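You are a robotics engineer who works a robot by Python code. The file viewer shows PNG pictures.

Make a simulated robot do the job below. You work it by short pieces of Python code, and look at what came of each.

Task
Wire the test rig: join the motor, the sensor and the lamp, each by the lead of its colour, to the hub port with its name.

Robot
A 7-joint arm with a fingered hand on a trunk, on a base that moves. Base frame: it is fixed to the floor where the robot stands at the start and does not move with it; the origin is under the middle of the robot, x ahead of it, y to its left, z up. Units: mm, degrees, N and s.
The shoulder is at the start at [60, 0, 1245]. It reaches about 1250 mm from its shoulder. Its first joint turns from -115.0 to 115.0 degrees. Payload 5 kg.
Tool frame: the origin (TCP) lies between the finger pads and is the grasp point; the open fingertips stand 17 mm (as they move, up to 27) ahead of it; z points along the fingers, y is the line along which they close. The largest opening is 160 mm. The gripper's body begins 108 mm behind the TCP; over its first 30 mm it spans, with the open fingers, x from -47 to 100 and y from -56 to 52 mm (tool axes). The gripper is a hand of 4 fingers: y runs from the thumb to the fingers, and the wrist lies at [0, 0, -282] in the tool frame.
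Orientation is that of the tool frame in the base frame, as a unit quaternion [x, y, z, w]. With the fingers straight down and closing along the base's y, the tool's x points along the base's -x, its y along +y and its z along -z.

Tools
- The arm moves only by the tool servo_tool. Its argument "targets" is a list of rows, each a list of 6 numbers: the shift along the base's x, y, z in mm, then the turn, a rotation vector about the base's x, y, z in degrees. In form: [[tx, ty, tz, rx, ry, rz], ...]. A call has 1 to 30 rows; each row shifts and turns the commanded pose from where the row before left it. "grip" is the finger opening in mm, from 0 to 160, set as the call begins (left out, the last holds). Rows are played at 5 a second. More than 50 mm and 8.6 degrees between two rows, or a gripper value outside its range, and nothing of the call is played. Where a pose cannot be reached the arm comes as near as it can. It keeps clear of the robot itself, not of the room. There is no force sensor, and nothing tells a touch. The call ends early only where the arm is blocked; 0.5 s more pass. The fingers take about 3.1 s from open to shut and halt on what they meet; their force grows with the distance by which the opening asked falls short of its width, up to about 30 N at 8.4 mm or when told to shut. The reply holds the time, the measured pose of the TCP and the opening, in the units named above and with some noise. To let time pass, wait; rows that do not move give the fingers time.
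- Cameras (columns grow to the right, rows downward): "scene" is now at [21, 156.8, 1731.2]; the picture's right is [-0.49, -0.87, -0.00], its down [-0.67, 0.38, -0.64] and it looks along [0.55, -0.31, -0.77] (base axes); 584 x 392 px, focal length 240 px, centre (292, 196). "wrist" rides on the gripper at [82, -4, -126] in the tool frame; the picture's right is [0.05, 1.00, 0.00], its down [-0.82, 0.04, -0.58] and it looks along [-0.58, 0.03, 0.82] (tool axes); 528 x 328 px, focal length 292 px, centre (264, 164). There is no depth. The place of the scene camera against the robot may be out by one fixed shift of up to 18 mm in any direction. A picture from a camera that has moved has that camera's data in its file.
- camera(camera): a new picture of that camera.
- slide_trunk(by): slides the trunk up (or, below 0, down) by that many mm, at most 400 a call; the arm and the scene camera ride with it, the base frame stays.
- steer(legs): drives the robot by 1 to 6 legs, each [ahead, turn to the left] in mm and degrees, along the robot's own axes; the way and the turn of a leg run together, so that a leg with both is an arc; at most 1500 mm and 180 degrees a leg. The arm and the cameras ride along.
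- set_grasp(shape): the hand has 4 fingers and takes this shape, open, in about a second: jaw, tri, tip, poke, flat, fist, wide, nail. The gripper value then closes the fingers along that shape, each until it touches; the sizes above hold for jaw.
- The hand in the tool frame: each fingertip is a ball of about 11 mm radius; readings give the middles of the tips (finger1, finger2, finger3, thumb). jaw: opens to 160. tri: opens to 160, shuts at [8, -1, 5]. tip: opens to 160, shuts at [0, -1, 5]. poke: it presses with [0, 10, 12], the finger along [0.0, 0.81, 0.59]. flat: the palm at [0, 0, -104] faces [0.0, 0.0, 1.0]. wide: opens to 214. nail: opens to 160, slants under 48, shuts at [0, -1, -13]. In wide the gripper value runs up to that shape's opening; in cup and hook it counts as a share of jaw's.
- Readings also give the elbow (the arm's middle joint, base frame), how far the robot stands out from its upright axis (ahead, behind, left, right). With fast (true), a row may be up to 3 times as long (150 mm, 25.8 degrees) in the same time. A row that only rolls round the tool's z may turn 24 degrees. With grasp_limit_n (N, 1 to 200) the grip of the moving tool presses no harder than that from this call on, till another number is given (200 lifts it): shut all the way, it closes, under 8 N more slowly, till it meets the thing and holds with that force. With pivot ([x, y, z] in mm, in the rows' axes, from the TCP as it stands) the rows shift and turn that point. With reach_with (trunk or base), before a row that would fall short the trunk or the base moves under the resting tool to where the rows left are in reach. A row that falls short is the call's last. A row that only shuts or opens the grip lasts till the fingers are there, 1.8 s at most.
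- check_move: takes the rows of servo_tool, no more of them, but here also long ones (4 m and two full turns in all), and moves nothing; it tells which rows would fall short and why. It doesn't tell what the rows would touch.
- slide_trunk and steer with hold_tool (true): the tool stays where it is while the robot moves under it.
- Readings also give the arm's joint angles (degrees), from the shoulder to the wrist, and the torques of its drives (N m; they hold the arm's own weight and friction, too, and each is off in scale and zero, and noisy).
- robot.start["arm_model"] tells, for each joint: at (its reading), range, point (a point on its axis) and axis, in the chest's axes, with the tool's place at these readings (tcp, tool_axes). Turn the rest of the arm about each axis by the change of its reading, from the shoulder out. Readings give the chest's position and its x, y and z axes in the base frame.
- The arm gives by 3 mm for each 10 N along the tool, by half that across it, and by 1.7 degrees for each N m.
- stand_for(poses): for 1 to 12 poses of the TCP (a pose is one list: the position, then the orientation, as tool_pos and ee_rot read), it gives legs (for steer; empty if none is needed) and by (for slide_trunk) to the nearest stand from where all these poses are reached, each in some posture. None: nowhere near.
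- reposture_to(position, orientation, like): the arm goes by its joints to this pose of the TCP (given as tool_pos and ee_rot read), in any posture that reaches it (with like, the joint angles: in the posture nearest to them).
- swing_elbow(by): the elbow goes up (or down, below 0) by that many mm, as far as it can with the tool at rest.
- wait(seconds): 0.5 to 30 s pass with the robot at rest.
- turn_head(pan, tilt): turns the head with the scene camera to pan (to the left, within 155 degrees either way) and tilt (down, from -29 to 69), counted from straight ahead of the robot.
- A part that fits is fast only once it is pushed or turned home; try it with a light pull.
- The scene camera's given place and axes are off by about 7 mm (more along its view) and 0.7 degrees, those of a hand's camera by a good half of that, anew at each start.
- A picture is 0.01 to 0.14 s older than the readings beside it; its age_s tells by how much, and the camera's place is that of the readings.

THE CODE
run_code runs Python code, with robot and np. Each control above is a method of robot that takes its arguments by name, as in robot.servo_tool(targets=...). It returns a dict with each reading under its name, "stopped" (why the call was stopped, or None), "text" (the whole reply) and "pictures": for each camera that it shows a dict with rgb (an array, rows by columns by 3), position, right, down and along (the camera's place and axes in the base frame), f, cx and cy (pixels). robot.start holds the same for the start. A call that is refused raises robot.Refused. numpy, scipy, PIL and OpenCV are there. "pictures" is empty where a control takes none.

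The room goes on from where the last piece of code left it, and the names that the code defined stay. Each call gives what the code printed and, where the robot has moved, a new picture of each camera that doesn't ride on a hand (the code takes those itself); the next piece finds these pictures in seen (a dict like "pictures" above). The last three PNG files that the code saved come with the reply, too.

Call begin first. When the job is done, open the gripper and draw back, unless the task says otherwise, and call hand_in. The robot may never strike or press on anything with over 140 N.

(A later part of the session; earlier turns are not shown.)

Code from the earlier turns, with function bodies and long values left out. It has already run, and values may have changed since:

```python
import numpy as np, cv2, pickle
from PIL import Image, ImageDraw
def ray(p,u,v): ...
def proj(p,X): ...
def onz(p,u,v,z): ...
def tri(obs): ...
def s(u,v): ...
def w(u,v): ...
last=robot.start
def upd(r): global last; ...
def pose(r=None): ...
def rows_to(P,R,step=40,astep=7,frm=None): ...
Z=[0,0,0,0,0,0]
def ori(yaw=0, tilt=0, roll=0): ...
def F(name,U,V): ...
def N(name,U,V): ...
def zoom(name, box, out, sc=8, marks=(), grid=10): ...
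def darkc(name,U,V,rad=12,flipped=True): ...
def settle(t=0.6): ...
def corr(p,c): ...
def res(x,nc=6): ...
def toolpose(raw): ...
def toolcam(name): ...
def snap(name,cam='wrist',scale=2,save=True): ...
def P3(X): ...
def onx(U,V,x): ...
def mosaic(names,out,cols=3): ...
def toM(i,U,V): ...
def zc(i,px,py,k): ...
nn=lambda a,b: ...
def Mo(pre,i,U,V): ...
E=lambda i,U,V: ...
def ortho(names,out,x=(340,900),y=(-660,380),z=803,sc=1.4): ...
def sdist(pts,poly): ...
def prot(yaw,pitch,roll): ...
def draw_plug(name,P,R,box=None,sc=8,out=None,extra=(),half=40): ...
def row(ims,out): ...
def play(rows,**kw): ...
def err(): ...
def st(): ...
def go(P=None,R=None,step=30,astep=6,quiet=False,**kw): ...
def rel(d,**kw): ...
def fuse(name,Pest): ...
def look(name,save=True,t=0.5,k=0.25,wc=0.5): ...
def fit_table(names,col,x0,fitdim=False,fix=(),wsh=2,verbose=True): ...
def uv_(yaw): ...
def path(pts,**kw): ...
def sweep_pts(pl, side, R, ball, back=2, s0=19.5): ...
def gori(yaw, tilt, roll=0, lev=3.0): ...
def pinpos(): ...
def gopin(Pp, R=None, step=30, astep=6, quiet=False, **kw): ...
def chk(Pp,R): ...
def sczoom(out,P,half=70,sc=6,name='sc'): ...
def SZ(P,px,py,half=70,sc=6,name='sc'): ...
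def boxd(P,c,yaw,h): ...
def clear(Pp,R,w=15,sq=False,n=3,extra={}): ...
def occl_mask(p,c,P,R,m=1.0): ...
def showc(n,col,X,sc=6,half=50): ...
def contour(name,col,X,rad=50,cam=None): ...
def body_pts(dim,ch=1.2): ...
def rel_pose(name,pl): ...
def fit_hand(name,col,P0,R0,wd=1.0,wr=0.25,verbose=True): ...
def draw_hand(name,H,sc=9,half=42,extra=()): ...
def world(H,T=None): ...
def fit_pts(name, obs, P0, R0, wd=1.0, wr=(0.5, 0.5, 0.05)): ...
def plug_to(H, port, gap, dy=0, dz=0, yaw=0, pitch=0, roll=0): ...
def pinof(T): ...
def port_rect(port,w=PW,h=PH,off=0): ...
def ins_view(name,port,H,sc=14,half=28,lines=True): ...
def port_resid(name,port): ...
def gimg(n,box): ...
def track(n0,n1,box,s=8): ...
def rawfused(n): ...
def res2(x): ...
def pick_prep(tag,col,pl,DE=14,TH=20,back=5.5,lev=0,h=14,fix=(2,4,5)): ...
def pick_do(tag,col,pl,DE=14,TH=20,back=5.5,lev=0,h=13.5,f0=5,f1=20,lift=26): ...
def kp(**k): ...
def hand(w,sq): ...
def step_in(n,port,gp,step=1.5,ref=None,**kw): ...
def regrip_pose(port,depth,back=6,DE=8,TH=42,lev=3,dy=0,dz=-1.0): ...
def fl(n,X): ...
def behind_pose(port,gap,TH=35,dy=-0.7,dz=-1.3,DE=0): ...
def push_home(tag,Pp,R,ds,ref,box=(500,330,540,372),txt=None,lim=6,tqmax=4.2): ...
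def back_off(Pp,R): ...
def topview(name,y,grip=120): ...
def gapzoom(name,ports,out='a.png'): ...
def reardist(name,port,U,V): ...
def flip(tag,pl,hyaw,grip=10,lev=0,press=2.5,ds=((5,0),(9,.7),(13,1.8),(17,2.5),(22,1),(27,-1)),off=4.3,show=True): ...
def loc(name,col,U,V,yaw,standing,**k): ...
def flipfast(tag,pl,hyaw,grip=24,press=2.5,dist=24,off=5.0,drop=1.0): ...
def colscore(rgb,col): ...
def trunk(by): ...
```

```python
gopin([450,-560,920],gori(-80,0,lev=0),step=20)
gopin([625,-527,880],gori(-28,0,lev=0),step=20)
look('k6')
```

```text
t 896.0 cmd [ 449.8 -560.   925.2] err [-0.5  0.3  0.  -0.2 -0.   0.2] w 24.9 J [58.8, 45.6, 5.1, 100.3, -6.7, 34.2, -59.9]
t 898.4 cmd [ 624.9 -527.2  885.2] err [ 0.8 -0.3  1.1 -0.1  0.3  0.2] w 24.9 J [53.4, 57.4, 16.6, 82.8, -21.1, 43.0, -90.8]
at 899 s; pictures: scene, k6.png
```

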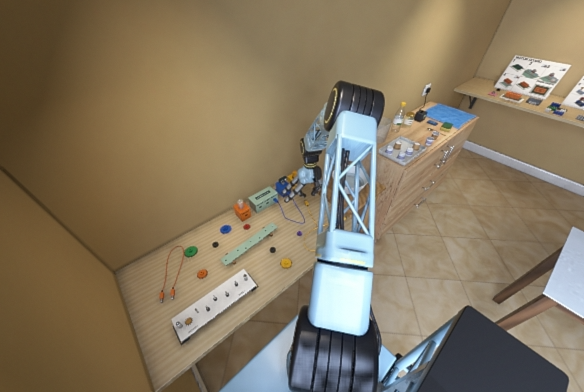

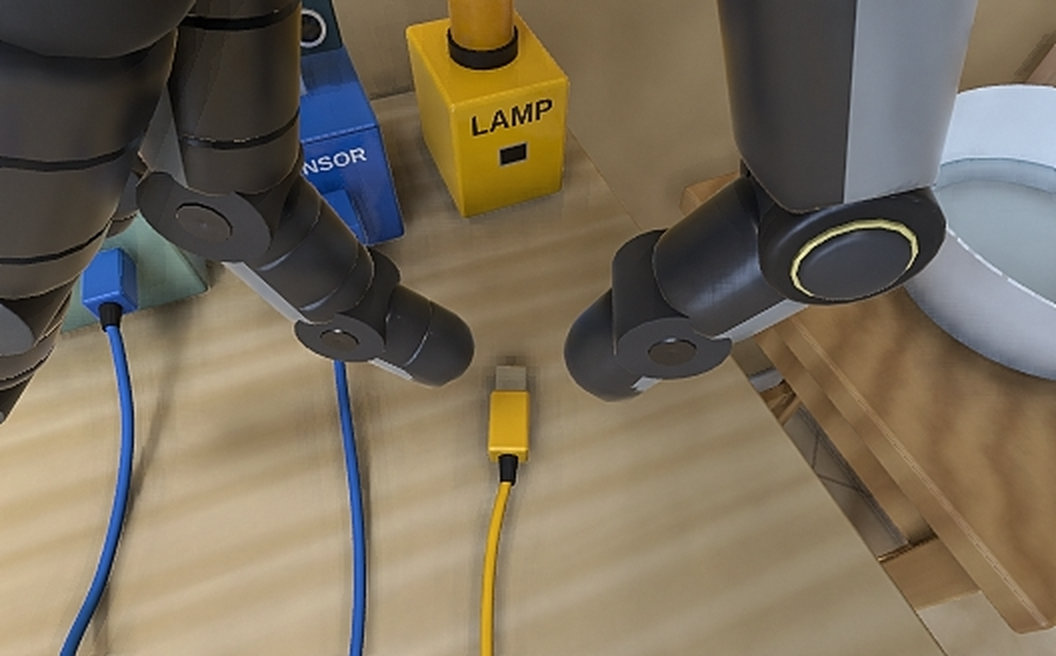

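```python
plB=loc('k6','y',508,422,-28,False); print(plB.round(1))
# stool far-left corner
snap('sc','scene',save=False)
for z in (600,650,700,750,800):
    print(z,onz(*F('k6',682,185),z).round(0), onz(*SZ(np.array([520,-470,850.]),475,178,50,10),z).round(0))
for z in (700,750,800,850):
    print('rim',z,[onz(*F('k6',*q),z).round(0)[:2].tolist() for q in ((960,245),(1056,303))],[onz(*F('k1',*q),z).round(0)[:2].tolist() for q in ((330,92),(420,78),(470,40))])
for q in ((112,320),(125,450),(100,580),(70,650)): print([onz(*F('k6',*q),z).round(0)[:2].tolist() for z in (810,830)])
```

```text
y [ 636.7 -528.2  805.9  -25.    -0.     0. ] dim [25.8 14.6 11.8] rms 0.26 shifts [ 0. -0.]
[ 636.7 -528.2  805.9  -25.    -0.     0. ]
600 [ 907. -836.  600.] [ 894. -845.  600.]
650 [ 863. -794.  650.] [ 855. -802.  650.]
700 [ 819. -752.  700.] [ 817. -759.  700.]
750 [ 775. -711.  750.] [ 778. -716.  750.]
800 [ 731. -669.  800.] [ 740. -674.  800.]
rim 700 [[682.0, -903.0], [616.0, -921.0]] [[673.0, -900.0], [600.0, -931.0], [567.0, -992.0]]
rim 750 [[660.0, -837.0], [605.0, -852.0]] [[638.0, -840.0], [576.0, -866.0], [548.0, -918.0]]
rim 800 [[638.0, -771.0], [593.0, -783.0]] [[603.0, -780.0], [552.0, -801.0], [528.0, -844.0]]
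rim 850 [[616.0, -705.0], [582.0, -714.0]] [[568.0, -720.0], [527.0, -737.0], [509.0, -771.0]]
[[748.0, -394.0], [728.0, -404.0]]
[[683.0, -396.0], [669.0, -405.0]]
[[639.0, -386.0], [629.0, -397.0]]
[[621.0, -377.0], [613.0, -389.0]]
at 899 s; pictures: none, as the robot has not moved
```

```python
gopin([570,-520,910],gori(-60,0,lev=0),step=20,quiet=True)
gopin([570,-520,910],gori(-130,0,lev=0),astep=8,quiet=True)
gopin([570,-520,910],gori(-205,0,lev=0),astep=8)
gopin([634,-527,860],gori(-205,0,lev=0),step=15)
plB=pick_prep('k7','y',plB,DE=-180,TH=0,back=3,h=12)
print(plB.round(1))
draw_plug('k7a',plB[:3],prot(plB[3],0,0),sc=6,half=60,out='a.png')
```

```text
t 905.3 cmd [ 570.1 -519.8  915.2] err [-0.7 -1.2  0.8  0.2 -0.   0. ] w 24.9 J [29.0, 52.8, -24.4, 91.9, 29.7, 42.0, 47.6]
t 906.9 cmd [ 634.1 -526.8  865.2] err [ 0.   0.  -0.7  0.3  0.2  0. ] w 24.9 J [28.0, 61.1, -23.6, 81.1, 30.3, 44.4, 52.3]
clear [(12.2, 'f2d', 'table'), (16.7, 'thi', 'table')] [(2.2, 'f1_0', 'table'), (2.2, 'f3_0', 'table')]
y [ 639.6 -529.   805.9  -25.     0.    -0. ] dim [25.8 14.6 11.8] rms 0.33 shifts [-0. -0.]
[ 639.6 -529.   805.9  -25.     0.    -0. ]
at 909 s; pictures: scene, a.png
```

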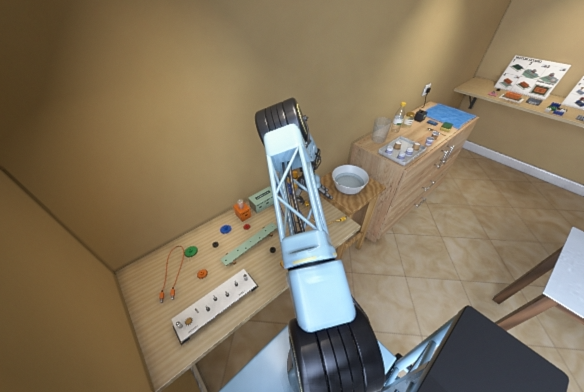

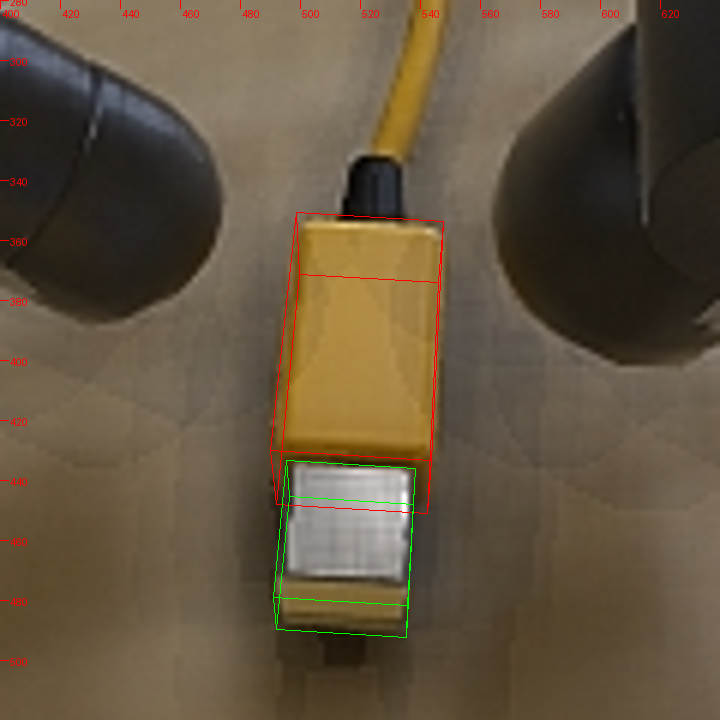

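```python
pick_do('k7','y',plB,DE=-180,TH=0,back=3,h=10.5,f0=9,f1=9)
ims=[]
for s in 'bcd':
    zoom('k7'+s,(440,280,600,480),'t.png',4,grid=20); ims.append(Image.open('t.png').copy())
row(ims,'a.png')
```

```text
touch [-1.2 -0.2  3.   0.4 -0.2  0.1] [-2.06, -47.83, -1.27, -9.38, 0.32, -0.16, -0.24]
10.4
13.1 [[29.9, 95.3, 4.9], [-0.1, 15.1, 6.3], [-30.8, 95.4, 4.1], [0.2, -20.0, 4.3]]
at 916 s; pictures: scene, t.png, a.png
```

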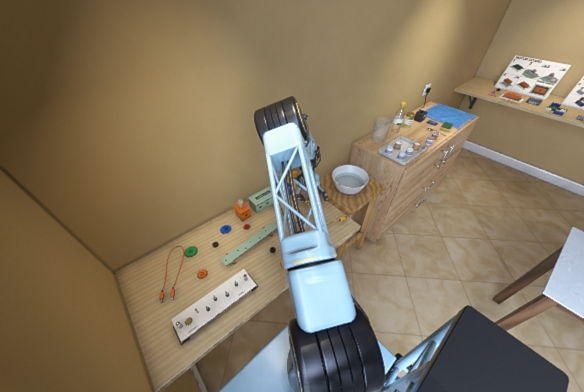

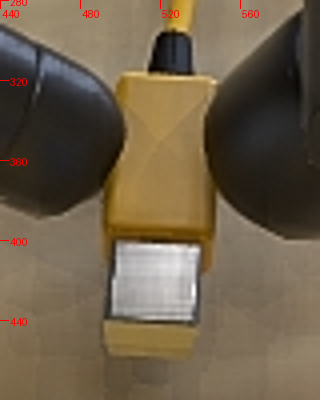

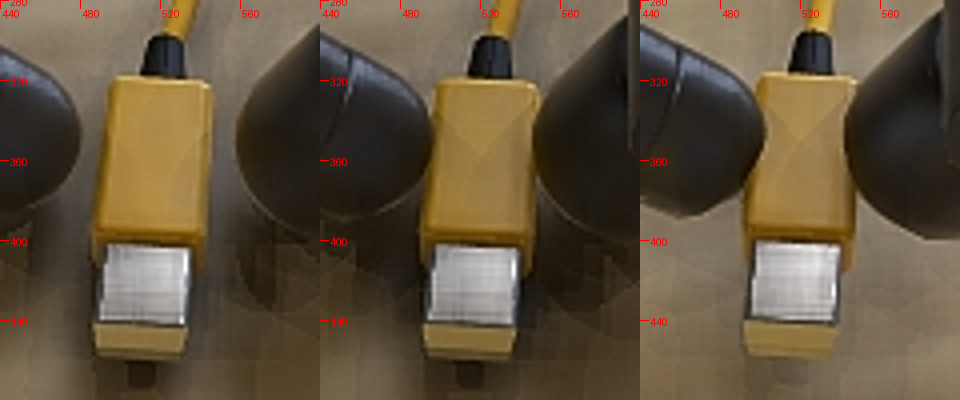

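```python
gopin([615,-535,920],step=12,quiet=True); look('k8',False)
gopin([575,-545,1020],step=12); look('k9')
mosaic(['k8','k9'],'b.png',cols=2)
sczoom('a.png',np.array([520,-470,850.]),half=50,sc=10)
```

```text
t 921.1 cmd [ 575.1 -544.8 1025.2] err [ 1.6  0.2  1.4  0.  -0.2  0.1] w 13.1 J [28.6, 46.6, -27.6, 87.7, 25.5, 52.2, 50.2]
at 922 s; pictures: scene, k9.png, b.png, a.png
```

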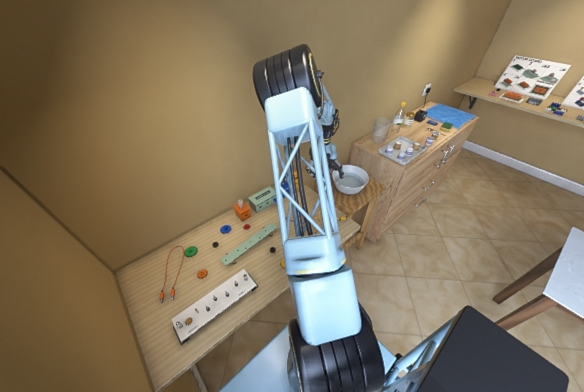

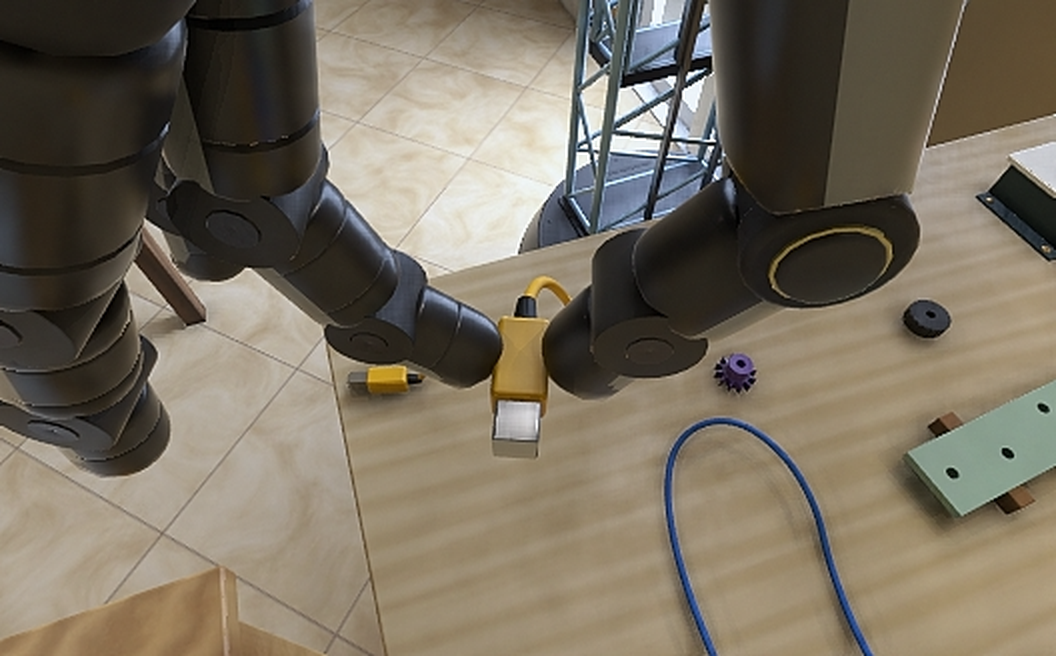

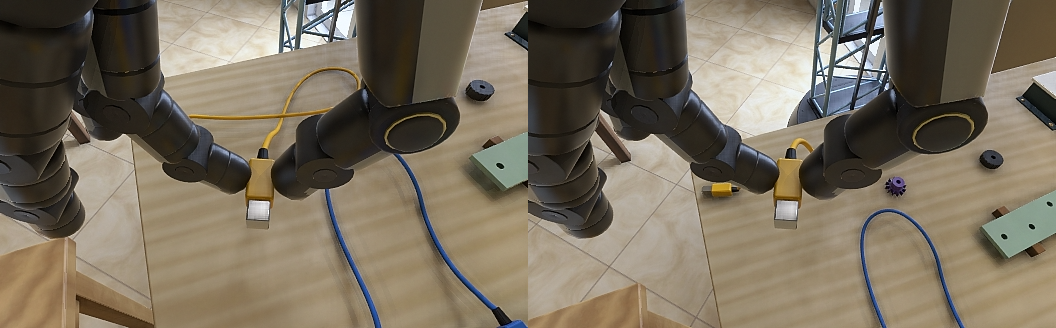

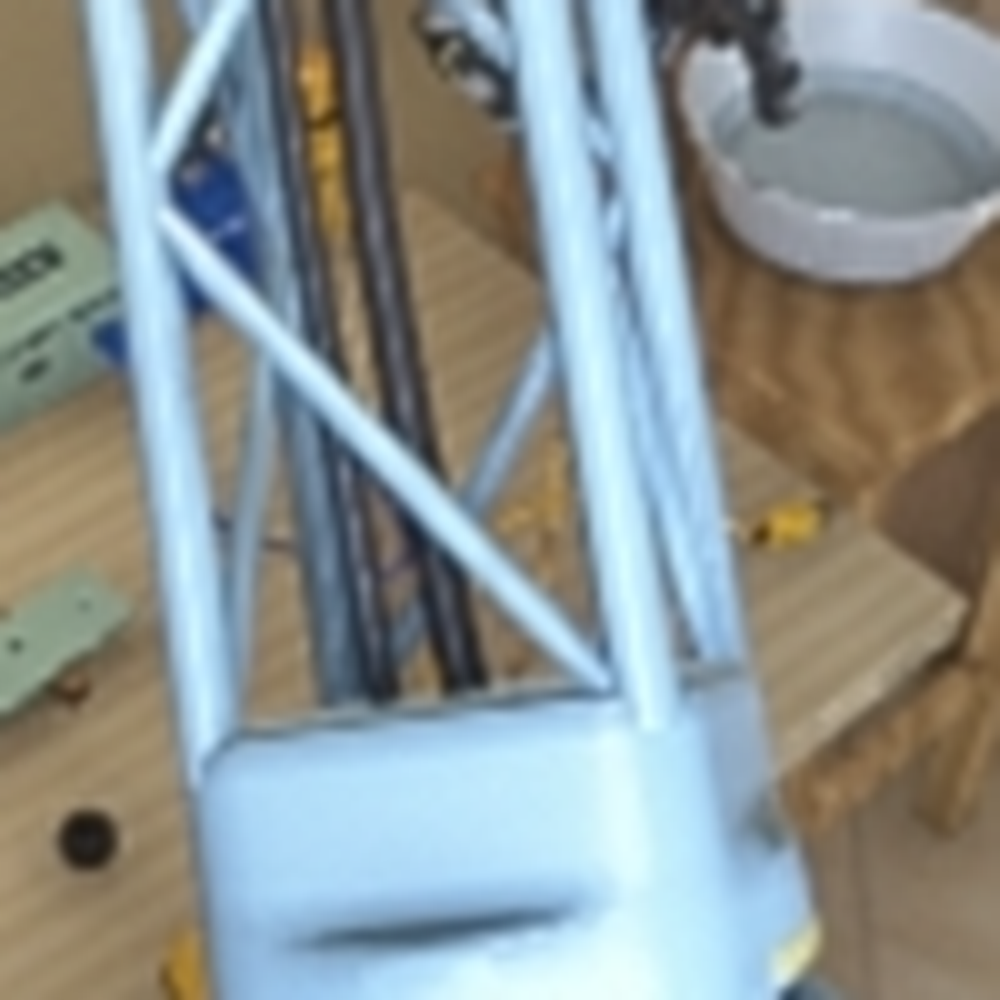

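```python
ims=[]
for stnd in (True,False):
    try:
        p=loc('k9','y',387,379,-115,stnd); draw_plug('k9',p[:3],prot(p[3],0,p[5]),sc=8,half=50,out='t.png'); ims.append(Image.open('t.png').copy())
    except Exception as e: print(stnd,e)
zoom('k9',(335,330,435,430),'t.png',8,grid=20); ims.append(Image.open('t.png').copy())
row(ims,'a.png')
```

```text
y [ 438.7 -588.5  807.3 -107.5   -0.    90. ] dim [25.8 14.6 11.8] rms 0.26 shifts [ 0. -0.]
y [ 437.7 -588.6  805.9 -108.3   -0.    -0. ] dim [25.8 14.6 11.8] rms 0.21 shifts [0. 0.]
at 922 s; pictures: t.png, a.png
```

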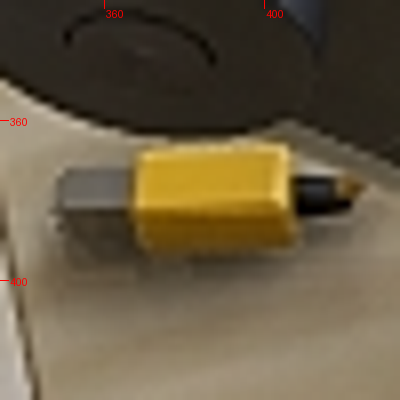

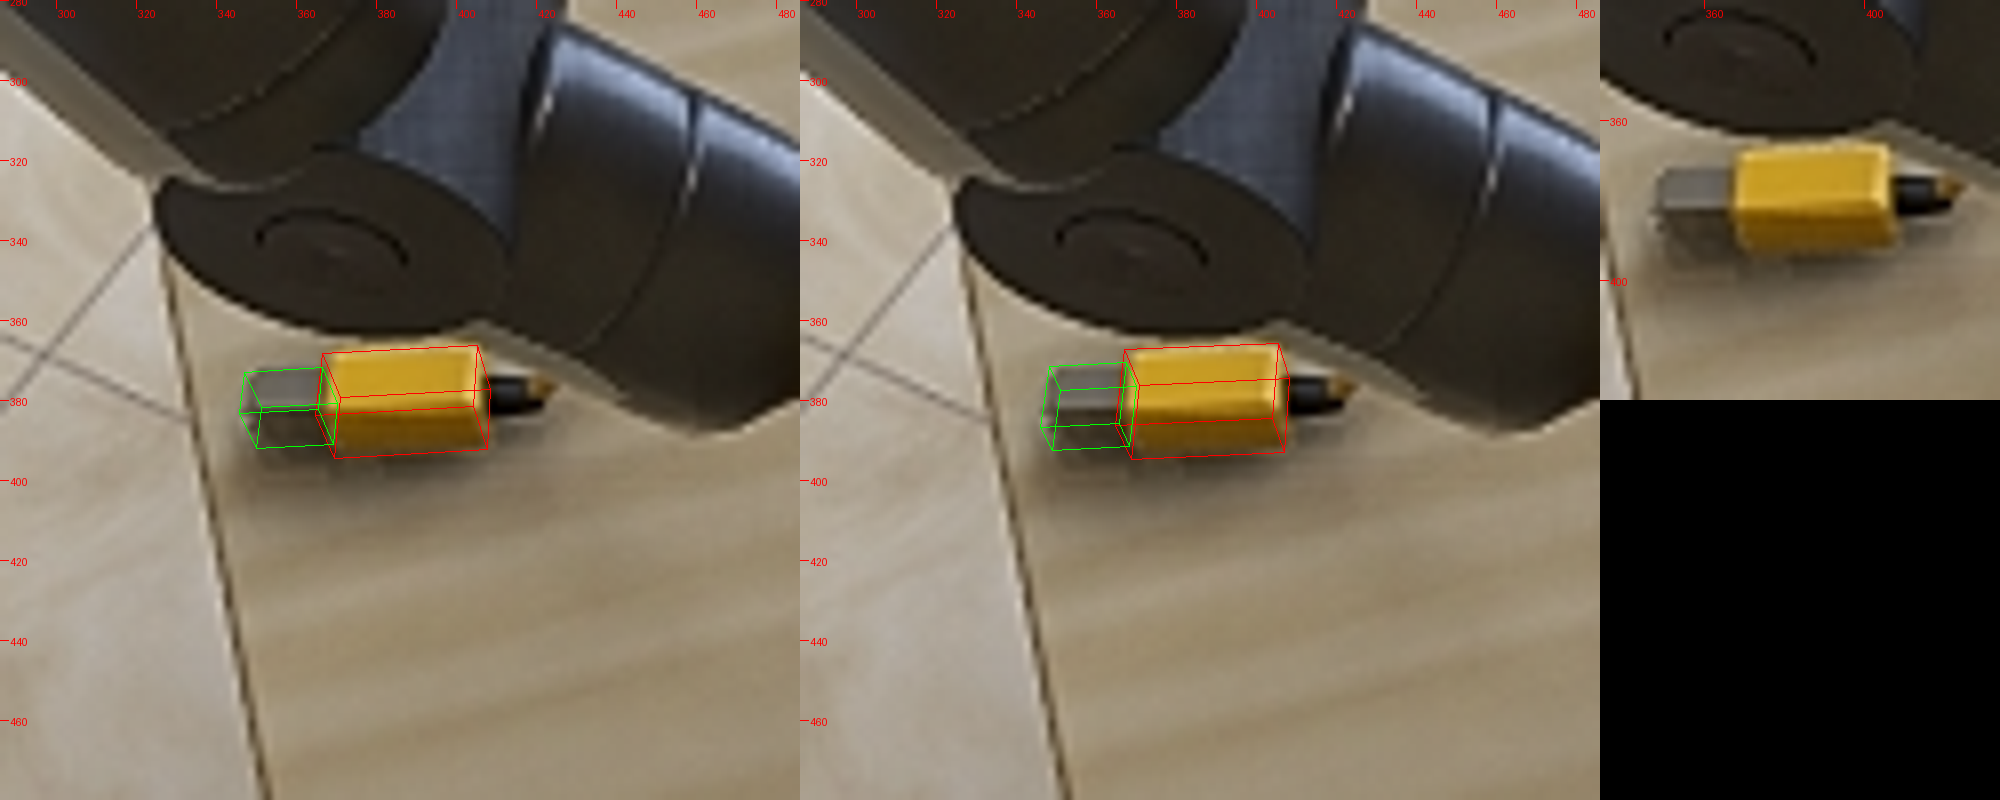

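```python
gopin([530,-520,1130],gori(-205,-10,lev=0),step=12); look('ka')
gopin([510,-510,1200],gori(-205,-10,lev=0),step=12); look('kb')
```

```text
t 924.4 cmd [ 529.3 -519.4 1135.1] err [-0.6  0.5  0.4 -0.3  0.3  0. ] w 13.1 J [27.7, 30.1, -28.7, 101.4, 25.9, 45.3, 45.6]
t 927.5 cmd [ 509.3 -509.4 1205.1] err [ 1.6  1.4 -0.3 -0.3  0.3  0. ] w 13.1 J [25.6, 24.1, -31.4, 101.0, 21.8, 51.0, 48.4]
at 928 s; pictures: scene, ka.png, kb.png
```

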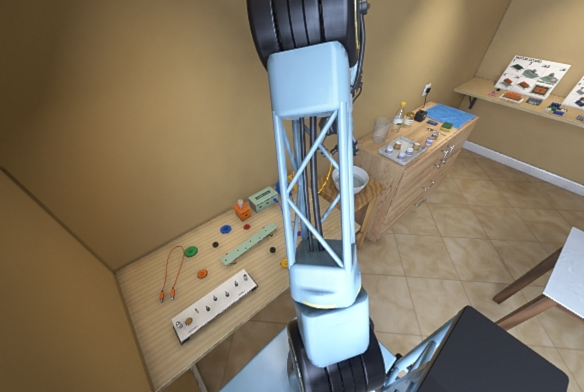

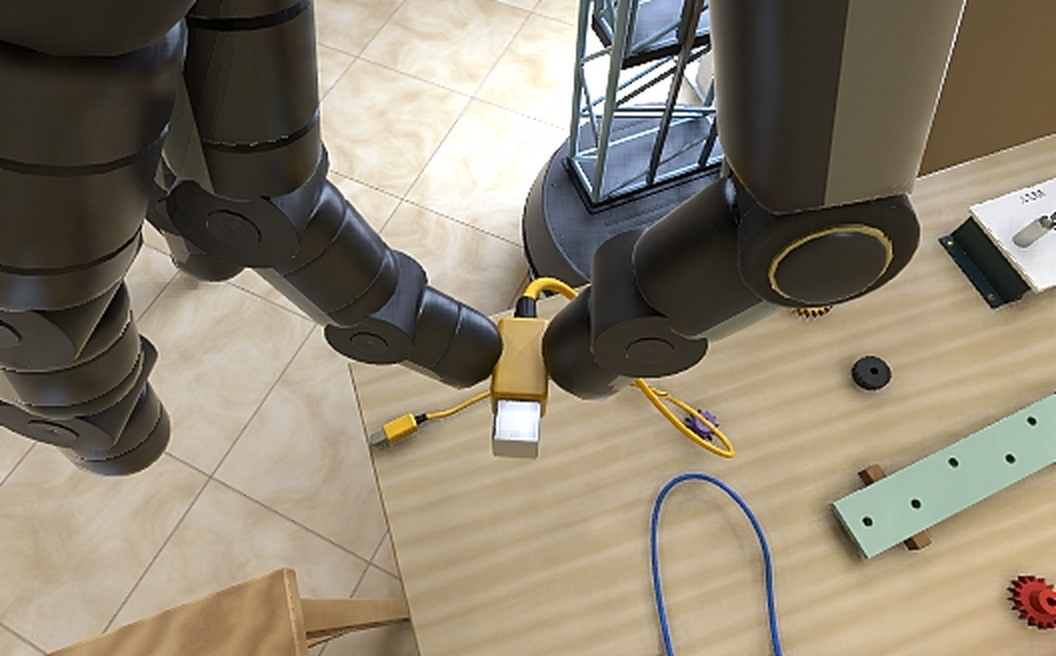

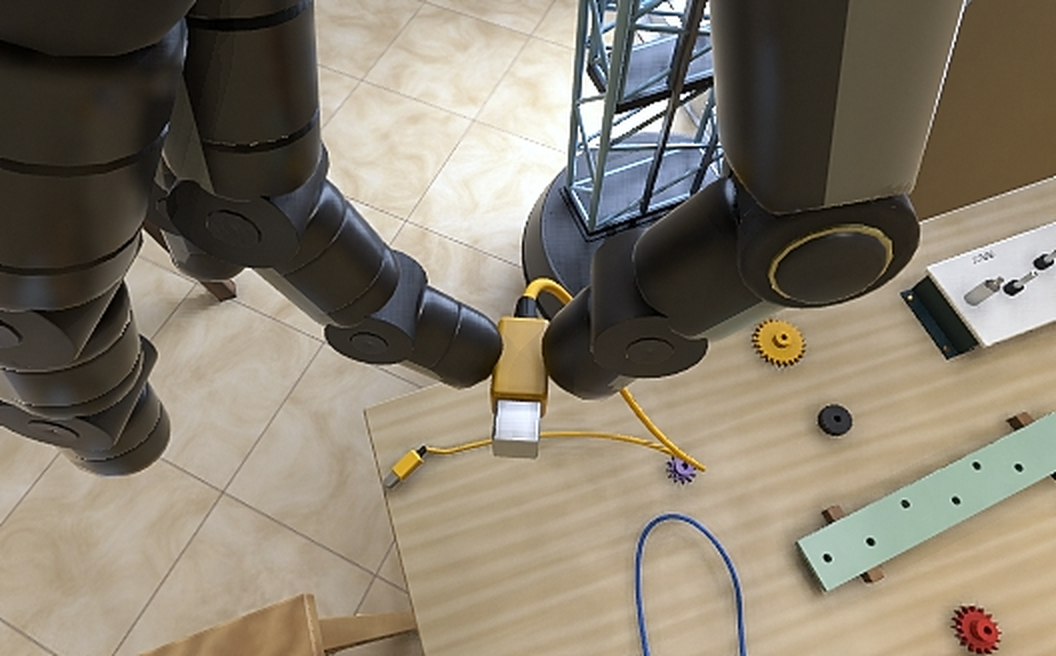

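```python
def both(n,col,U,V,yaw,half=25,sc=12,out='a.png'):
    ims=[]
    for stnd in (True,False):
        try:
            p=loc(n,col,U,V,yaw,stnd); draw_plug(n,p[:3],prot(p[3],0,p[5]),sc=sc,half=half,out='t.png'); ims.append(Image.open('t.png').copy())
        except Exception as e: print(stnd,e)
    zoom(n,(int(U-2*half),int(V-2*half),int(U+2*half),int(V+2*half)),'t.png',sc,grid=20); ims.append(Image.open('t.png').copy())
    row(ims,out)
both('kb','y',407,464,-70,half=15,sc=20)
gopin([510,-455,1230],gori(-205,-10,lev=0),step=10); look('kc')
```

```text
y [ 421.5 -593.9  807.3  -66.3    0.    90. ] dim [25.8 14.6 11.8] rms 0.41 shifts [ 0. -0.]
y [ 421.  -594.   805.9  -67.4   -0.    -0. ] dim [25.8 14.6 11.8] rms 0.53 shifts [-0. -0.]
t 929.9 cmd [ 509.3 -454.4 1235.1] err [ 0.9 -0.1 -1.8 -0.1 -0.2  0.1] w 13.1 J [20.1, 18.0, -32.5, 105.6, 18.0, 51.1, 54.1]
at 930 s; pictures: scene, t.png, a.png, kc.png
```

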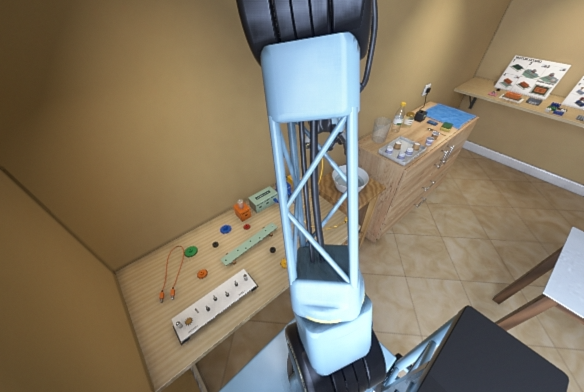

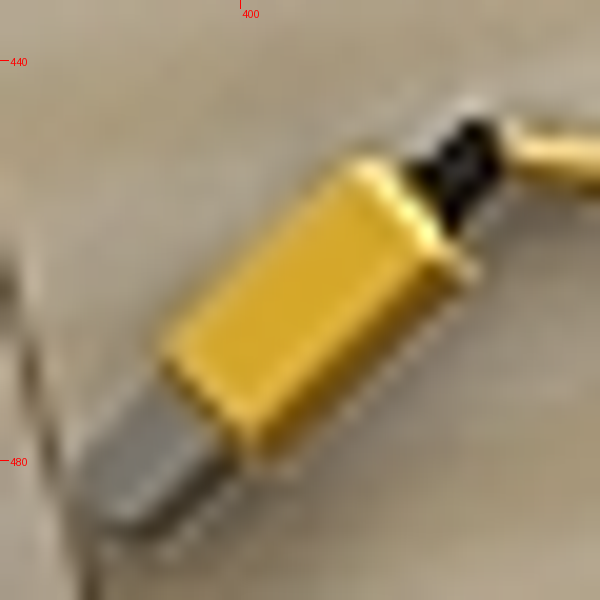

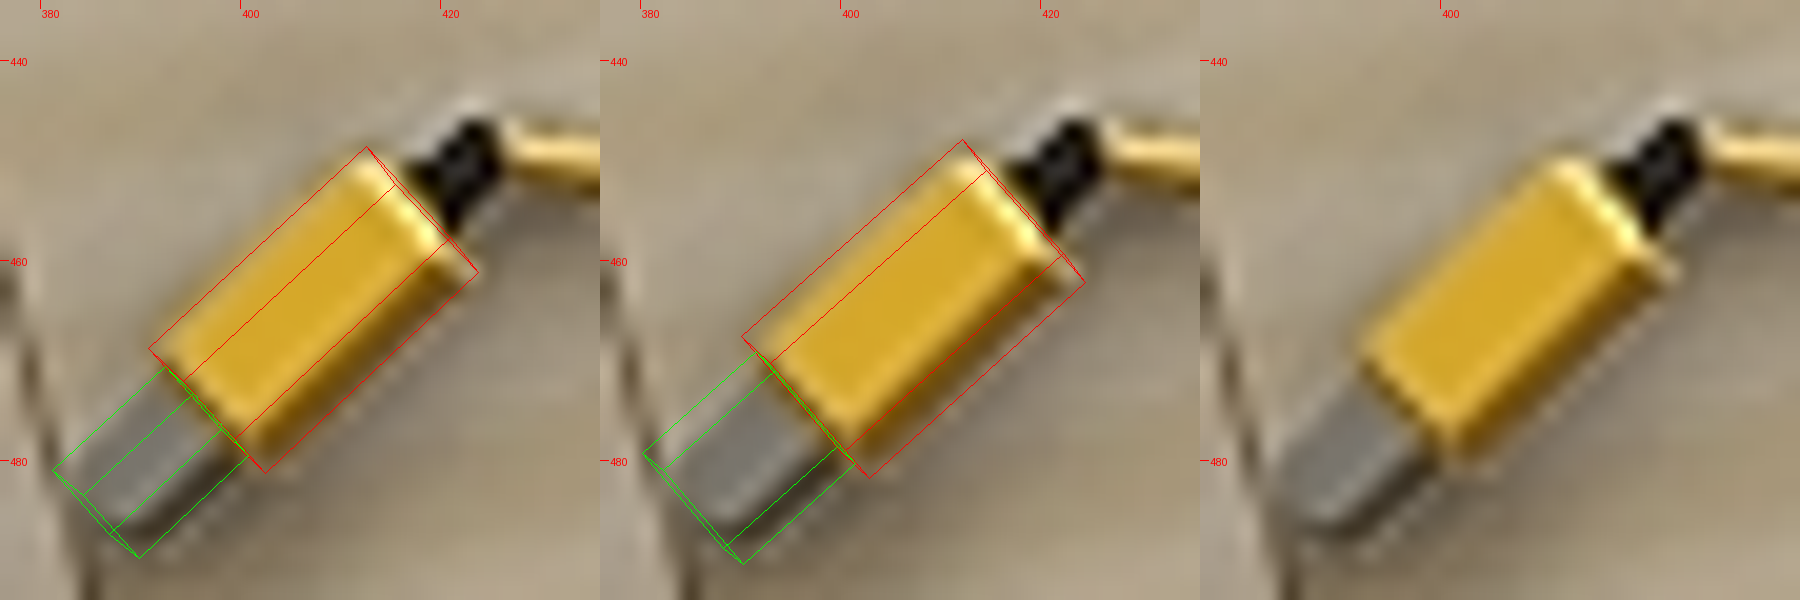

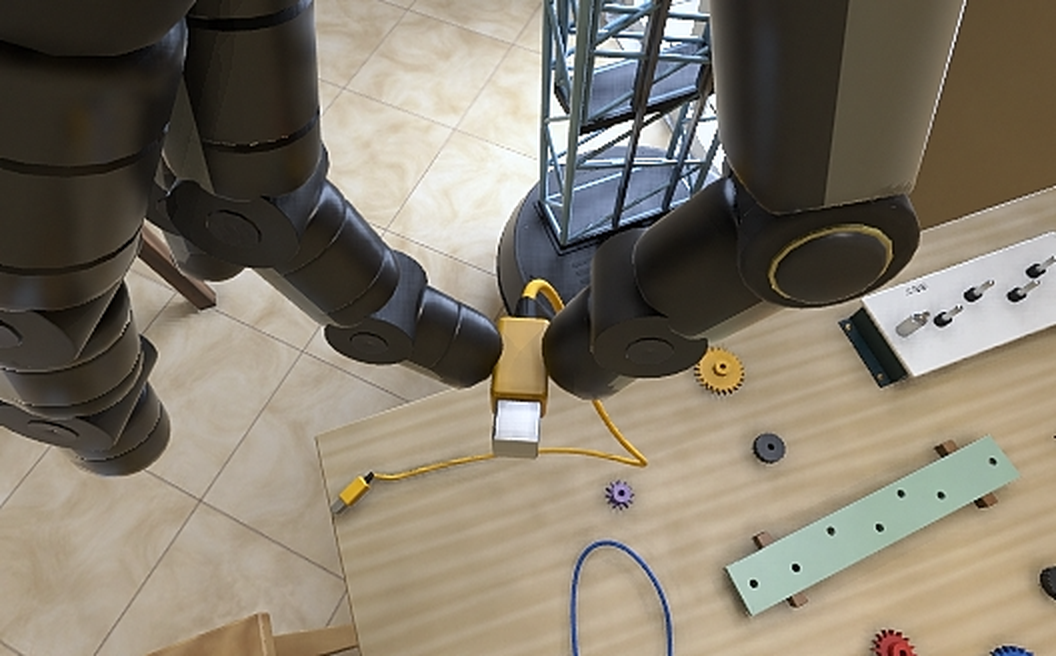

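```python
gopin([515,-480,1230],gori(-205,-10,lev=0),step=10,quiet=True)
trunk(70); look('kd')
trunk(60); look('ke')
```

```text
trunk [-670.0, 320.0] [ 0.1  0.9 -0.5 -0.  -0.1  0.1]
trunk [-730.0, 260.0] [ 0.5 -0.7 -0.6 -0.  -0.1  0.1]
at 935 s; pictures: scene, kd.png, ke.png
```

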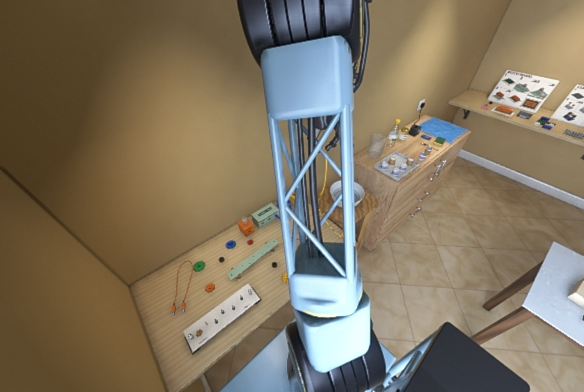

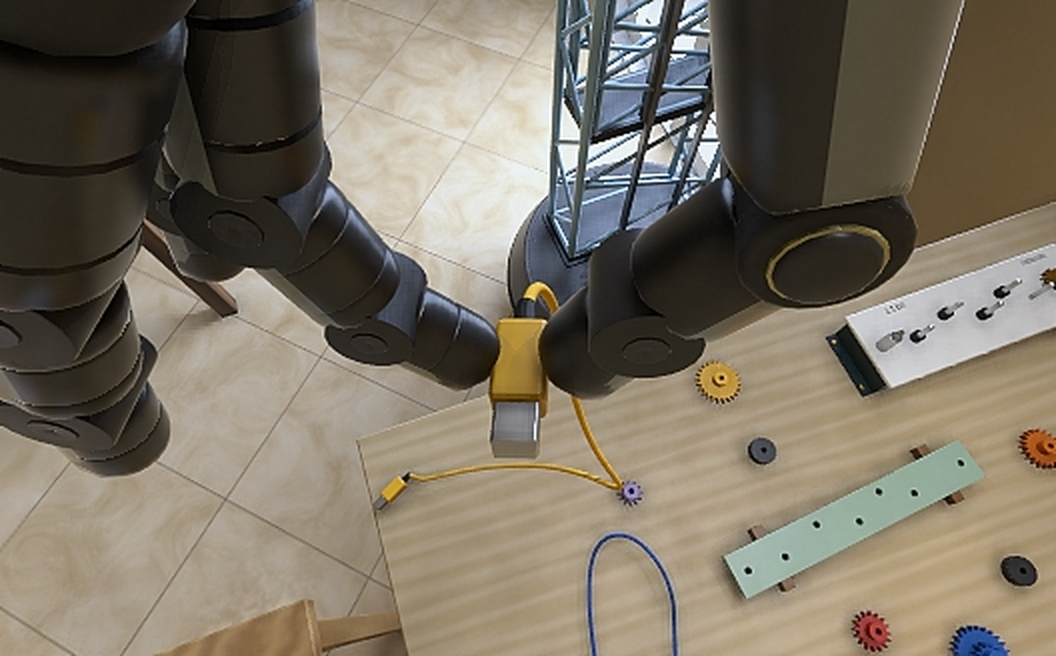

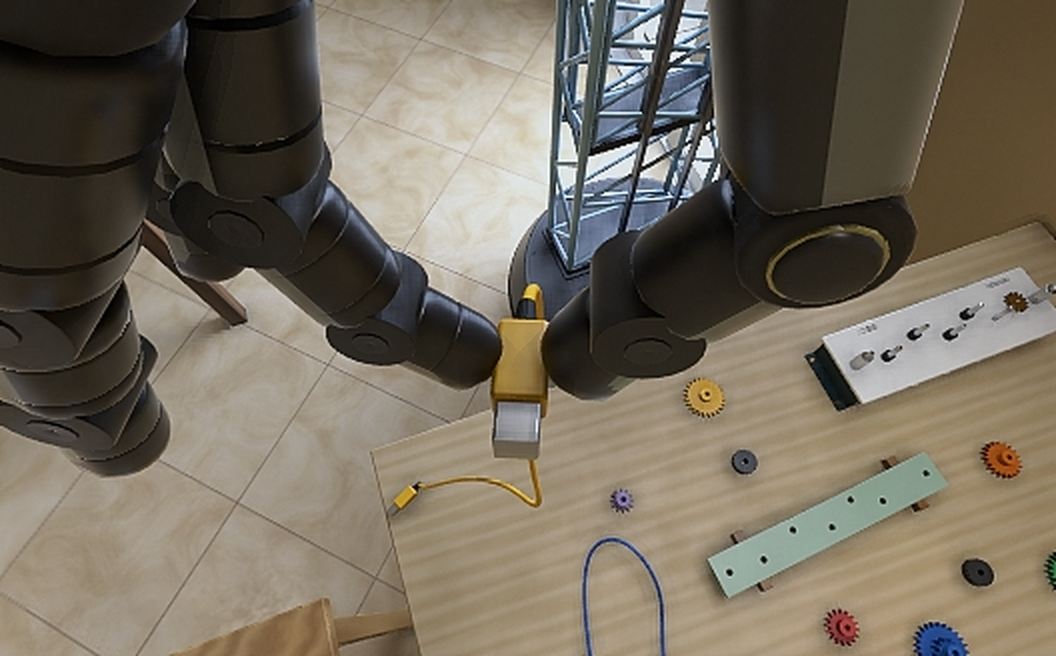

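```python
trunk(35); look('kf',False,t=1)
trunk(20); look('kg',False,t=1)
trunk(20); look('kh',False,t=2)
ims=[]
for n in ('kf','kg','kh'):
    zoom(n,(370,420,610,600),'t.png',5,grid=20); ims.append(Image.open('t.png').copy())
row(ims,'a.png'); print(pinpos())
```

```text
trunk [-765.0, 225.0] [ 0.3  0.4 -0.3 -0.1 -0.1  0.1]
trunk [-785.0, 205.0] [ 0.1 -0.3 -0.4 -0.1  0.   0.1]
trunk [-805.0, 185.0] [ 0.4  1.1 -0.8 -0.1  0.1  0.1]
[ 515.365 -480.096 1434.902]
at 943 s; pictures: scene, t.png, a.png
```

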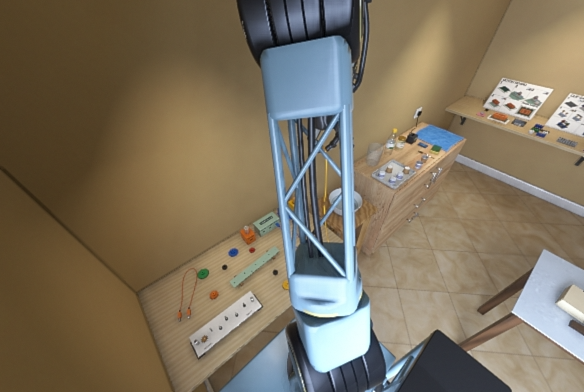

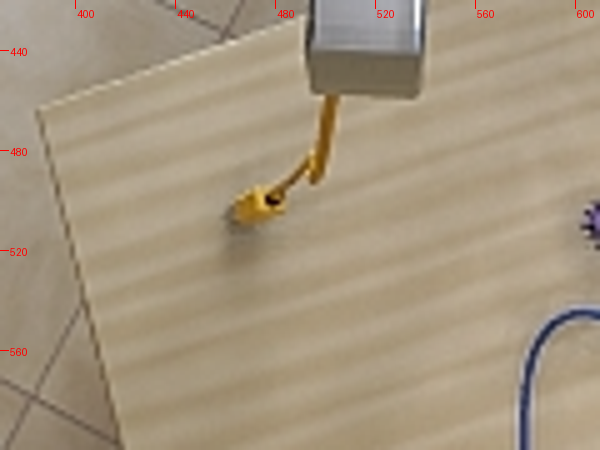

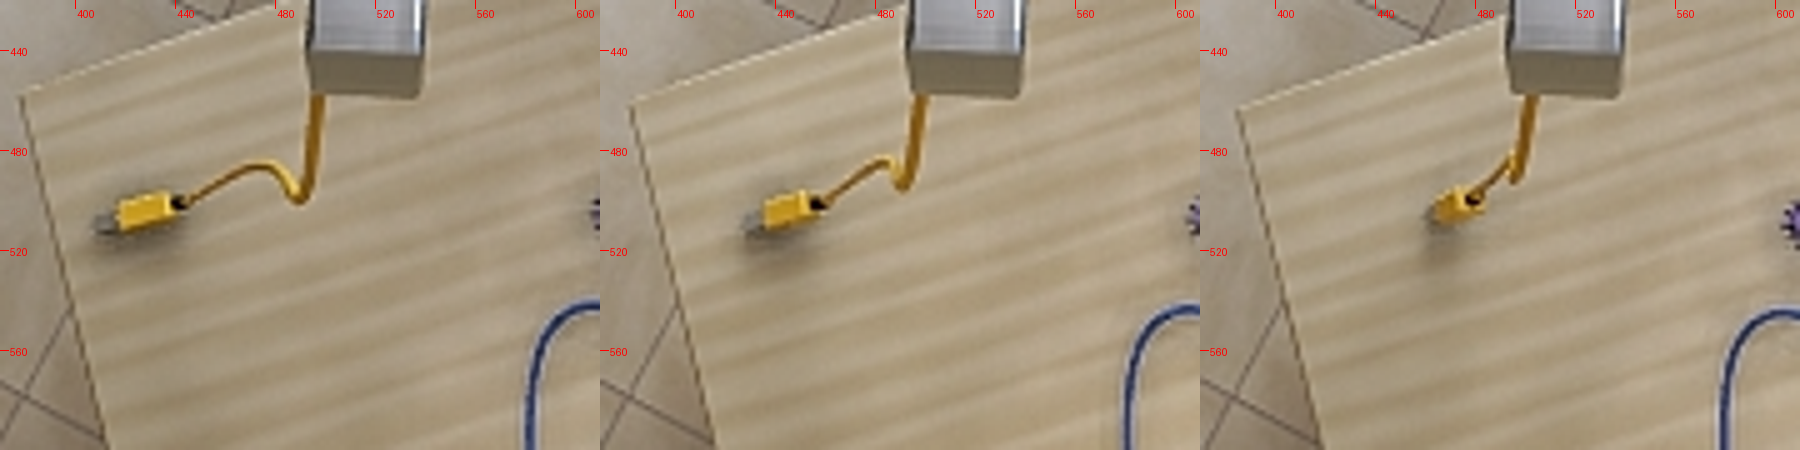

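```python
trunk(20); look('ki',False,t=3); look('kj',False,t=1.3); look('kk',False,t=1.1)
ims=[]
for n in ('ki','kj','kk'):
    zoom(n,(450,460,530,540),'t.png',14,grid=10); ims.append(Image.open('t.png').copy())
row(ims,'a.png'); print(pinpos())
for n in ('kf','kg','kh'): print(n,[onz(*F(n,*q),806).round(0) for q in {'kf':[(408,510)],'kg':[(428,510)],'kh':[(462,507)]}[n]])
```

```text
trunk [-825.0, 165.0] [ 0.2  0.9  1.1 -0.1  0.1  0.1]
[ 515.268 -480.191 1455.35 ]
kf [array([ 430., -600.,  806.])]
kg [array([ 434., -580.,  806.])]
kh [array([ 442., -539.,  806.])]
at 949 s; pictures: scene, t.png, a.png
```

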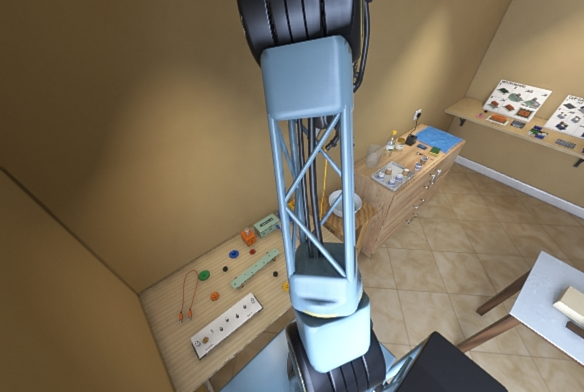

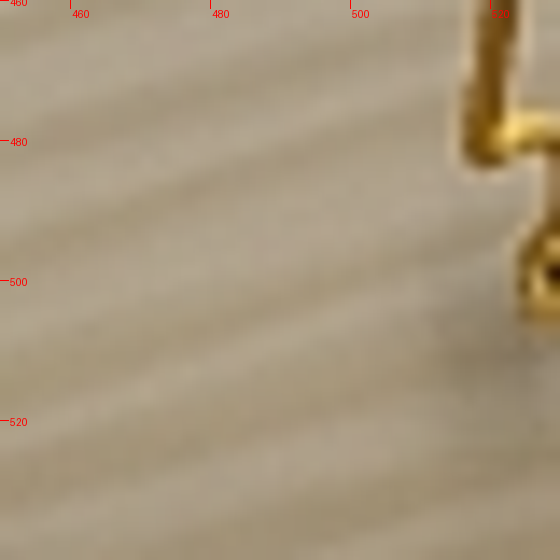

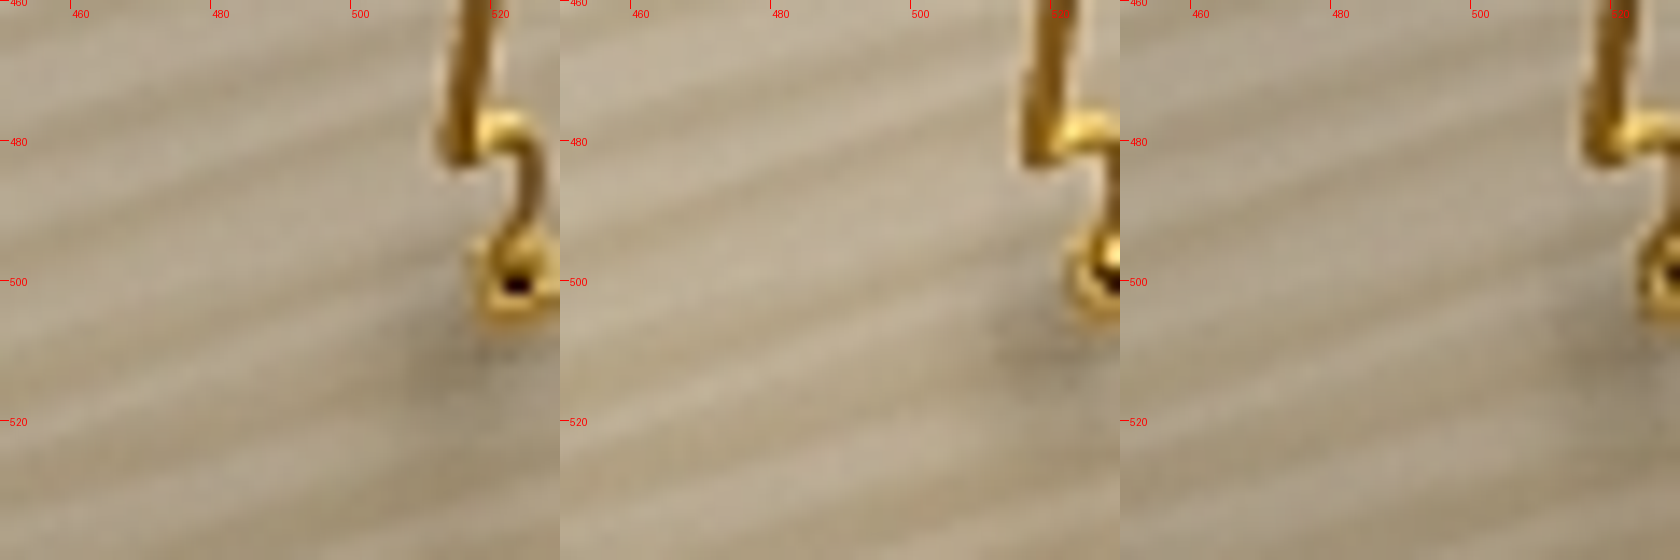

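```python
look('kl',False,t=3); look('km',False,t=1.0)
ims=[]
for n in ('ki','kj','kl','km'):
    zoom(n,(500,472,552,524),'t.png',18,grid=10); ims.append(Image.open('t.png').copy())
row(ims,'a.png')
X=onz(*F('km',526,499),850); print(X, [ (fl('km',X+d)-fl('km',X)).round(1) for d in (np.array([14.6,0,0]),np.array([0,14.6,0]))])
```

```text
[ 466.144 -462.587  850.   ] [array([ 4.3, 11.3]), array([10.9, -4.4])]
at 953 s; pictures: scene, t.png, a.png
```

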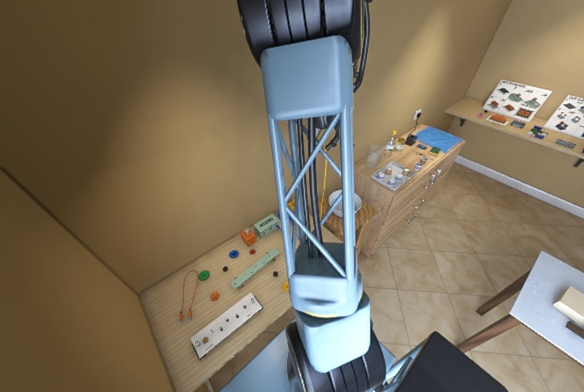

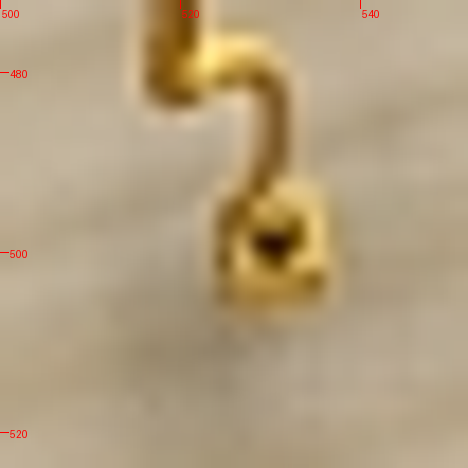

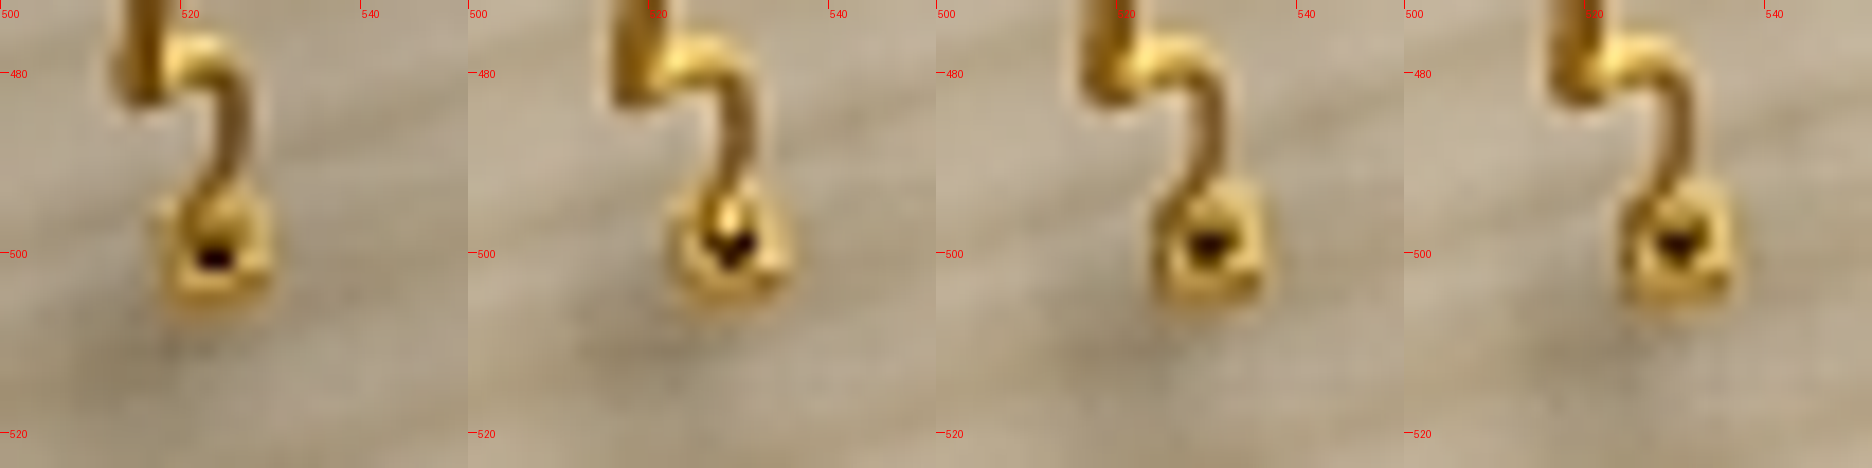

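```python
import linecache
ks=[k for k in linecache.cache if k.startswith('<') or 'piece' in k or 'code' in k][-30:]
print(ks)
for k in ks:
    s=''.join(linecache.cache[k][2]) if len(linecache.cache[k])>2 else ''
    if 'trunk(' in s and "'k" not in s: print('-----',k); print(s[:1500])
print([onz(*F('k9',*q),803).round(0)[:2].tolist() for q in ((712,650),(680,560),(668,480),(690,430),(725,421),(790,465),(825,540),(865,650))])
```

```text
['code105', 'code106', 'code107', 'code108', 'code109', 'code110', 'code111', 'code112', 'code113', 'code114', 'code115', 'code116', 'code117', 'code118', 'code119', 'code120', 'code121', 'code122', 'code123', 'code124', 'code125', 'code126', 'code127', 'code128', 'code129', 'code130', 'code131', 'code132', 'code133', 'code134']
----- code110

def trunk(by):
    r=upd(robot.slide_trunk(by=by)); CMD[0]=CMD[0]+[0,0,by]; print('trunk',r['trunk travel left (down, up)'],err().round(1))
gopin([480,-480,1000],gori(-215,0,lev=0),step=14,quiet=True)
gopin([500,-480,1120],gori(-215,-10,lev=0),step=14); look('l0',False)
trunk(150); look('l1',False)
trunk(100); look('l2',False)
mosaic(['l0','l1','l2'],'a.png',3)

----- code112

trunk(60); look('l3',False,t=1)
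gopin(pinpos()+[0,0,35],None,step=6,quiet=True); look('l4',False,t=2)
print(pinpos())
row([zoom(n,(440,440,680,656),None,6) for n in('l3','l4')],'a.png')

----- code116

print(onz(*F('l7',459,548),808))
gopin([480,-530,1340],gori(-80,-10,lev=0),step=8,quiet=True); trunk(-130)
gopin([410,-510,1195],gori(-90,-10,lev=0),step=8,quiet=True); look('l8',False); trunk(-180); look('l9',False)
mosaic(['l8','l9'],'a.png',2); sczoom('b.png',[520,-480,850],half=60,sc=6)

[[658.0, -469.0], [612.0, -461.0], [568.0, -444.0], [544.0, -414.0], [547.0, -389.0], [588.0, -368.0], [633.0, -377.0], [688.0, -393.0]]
at 953 s; pictures: none, as the robot has not moved
```

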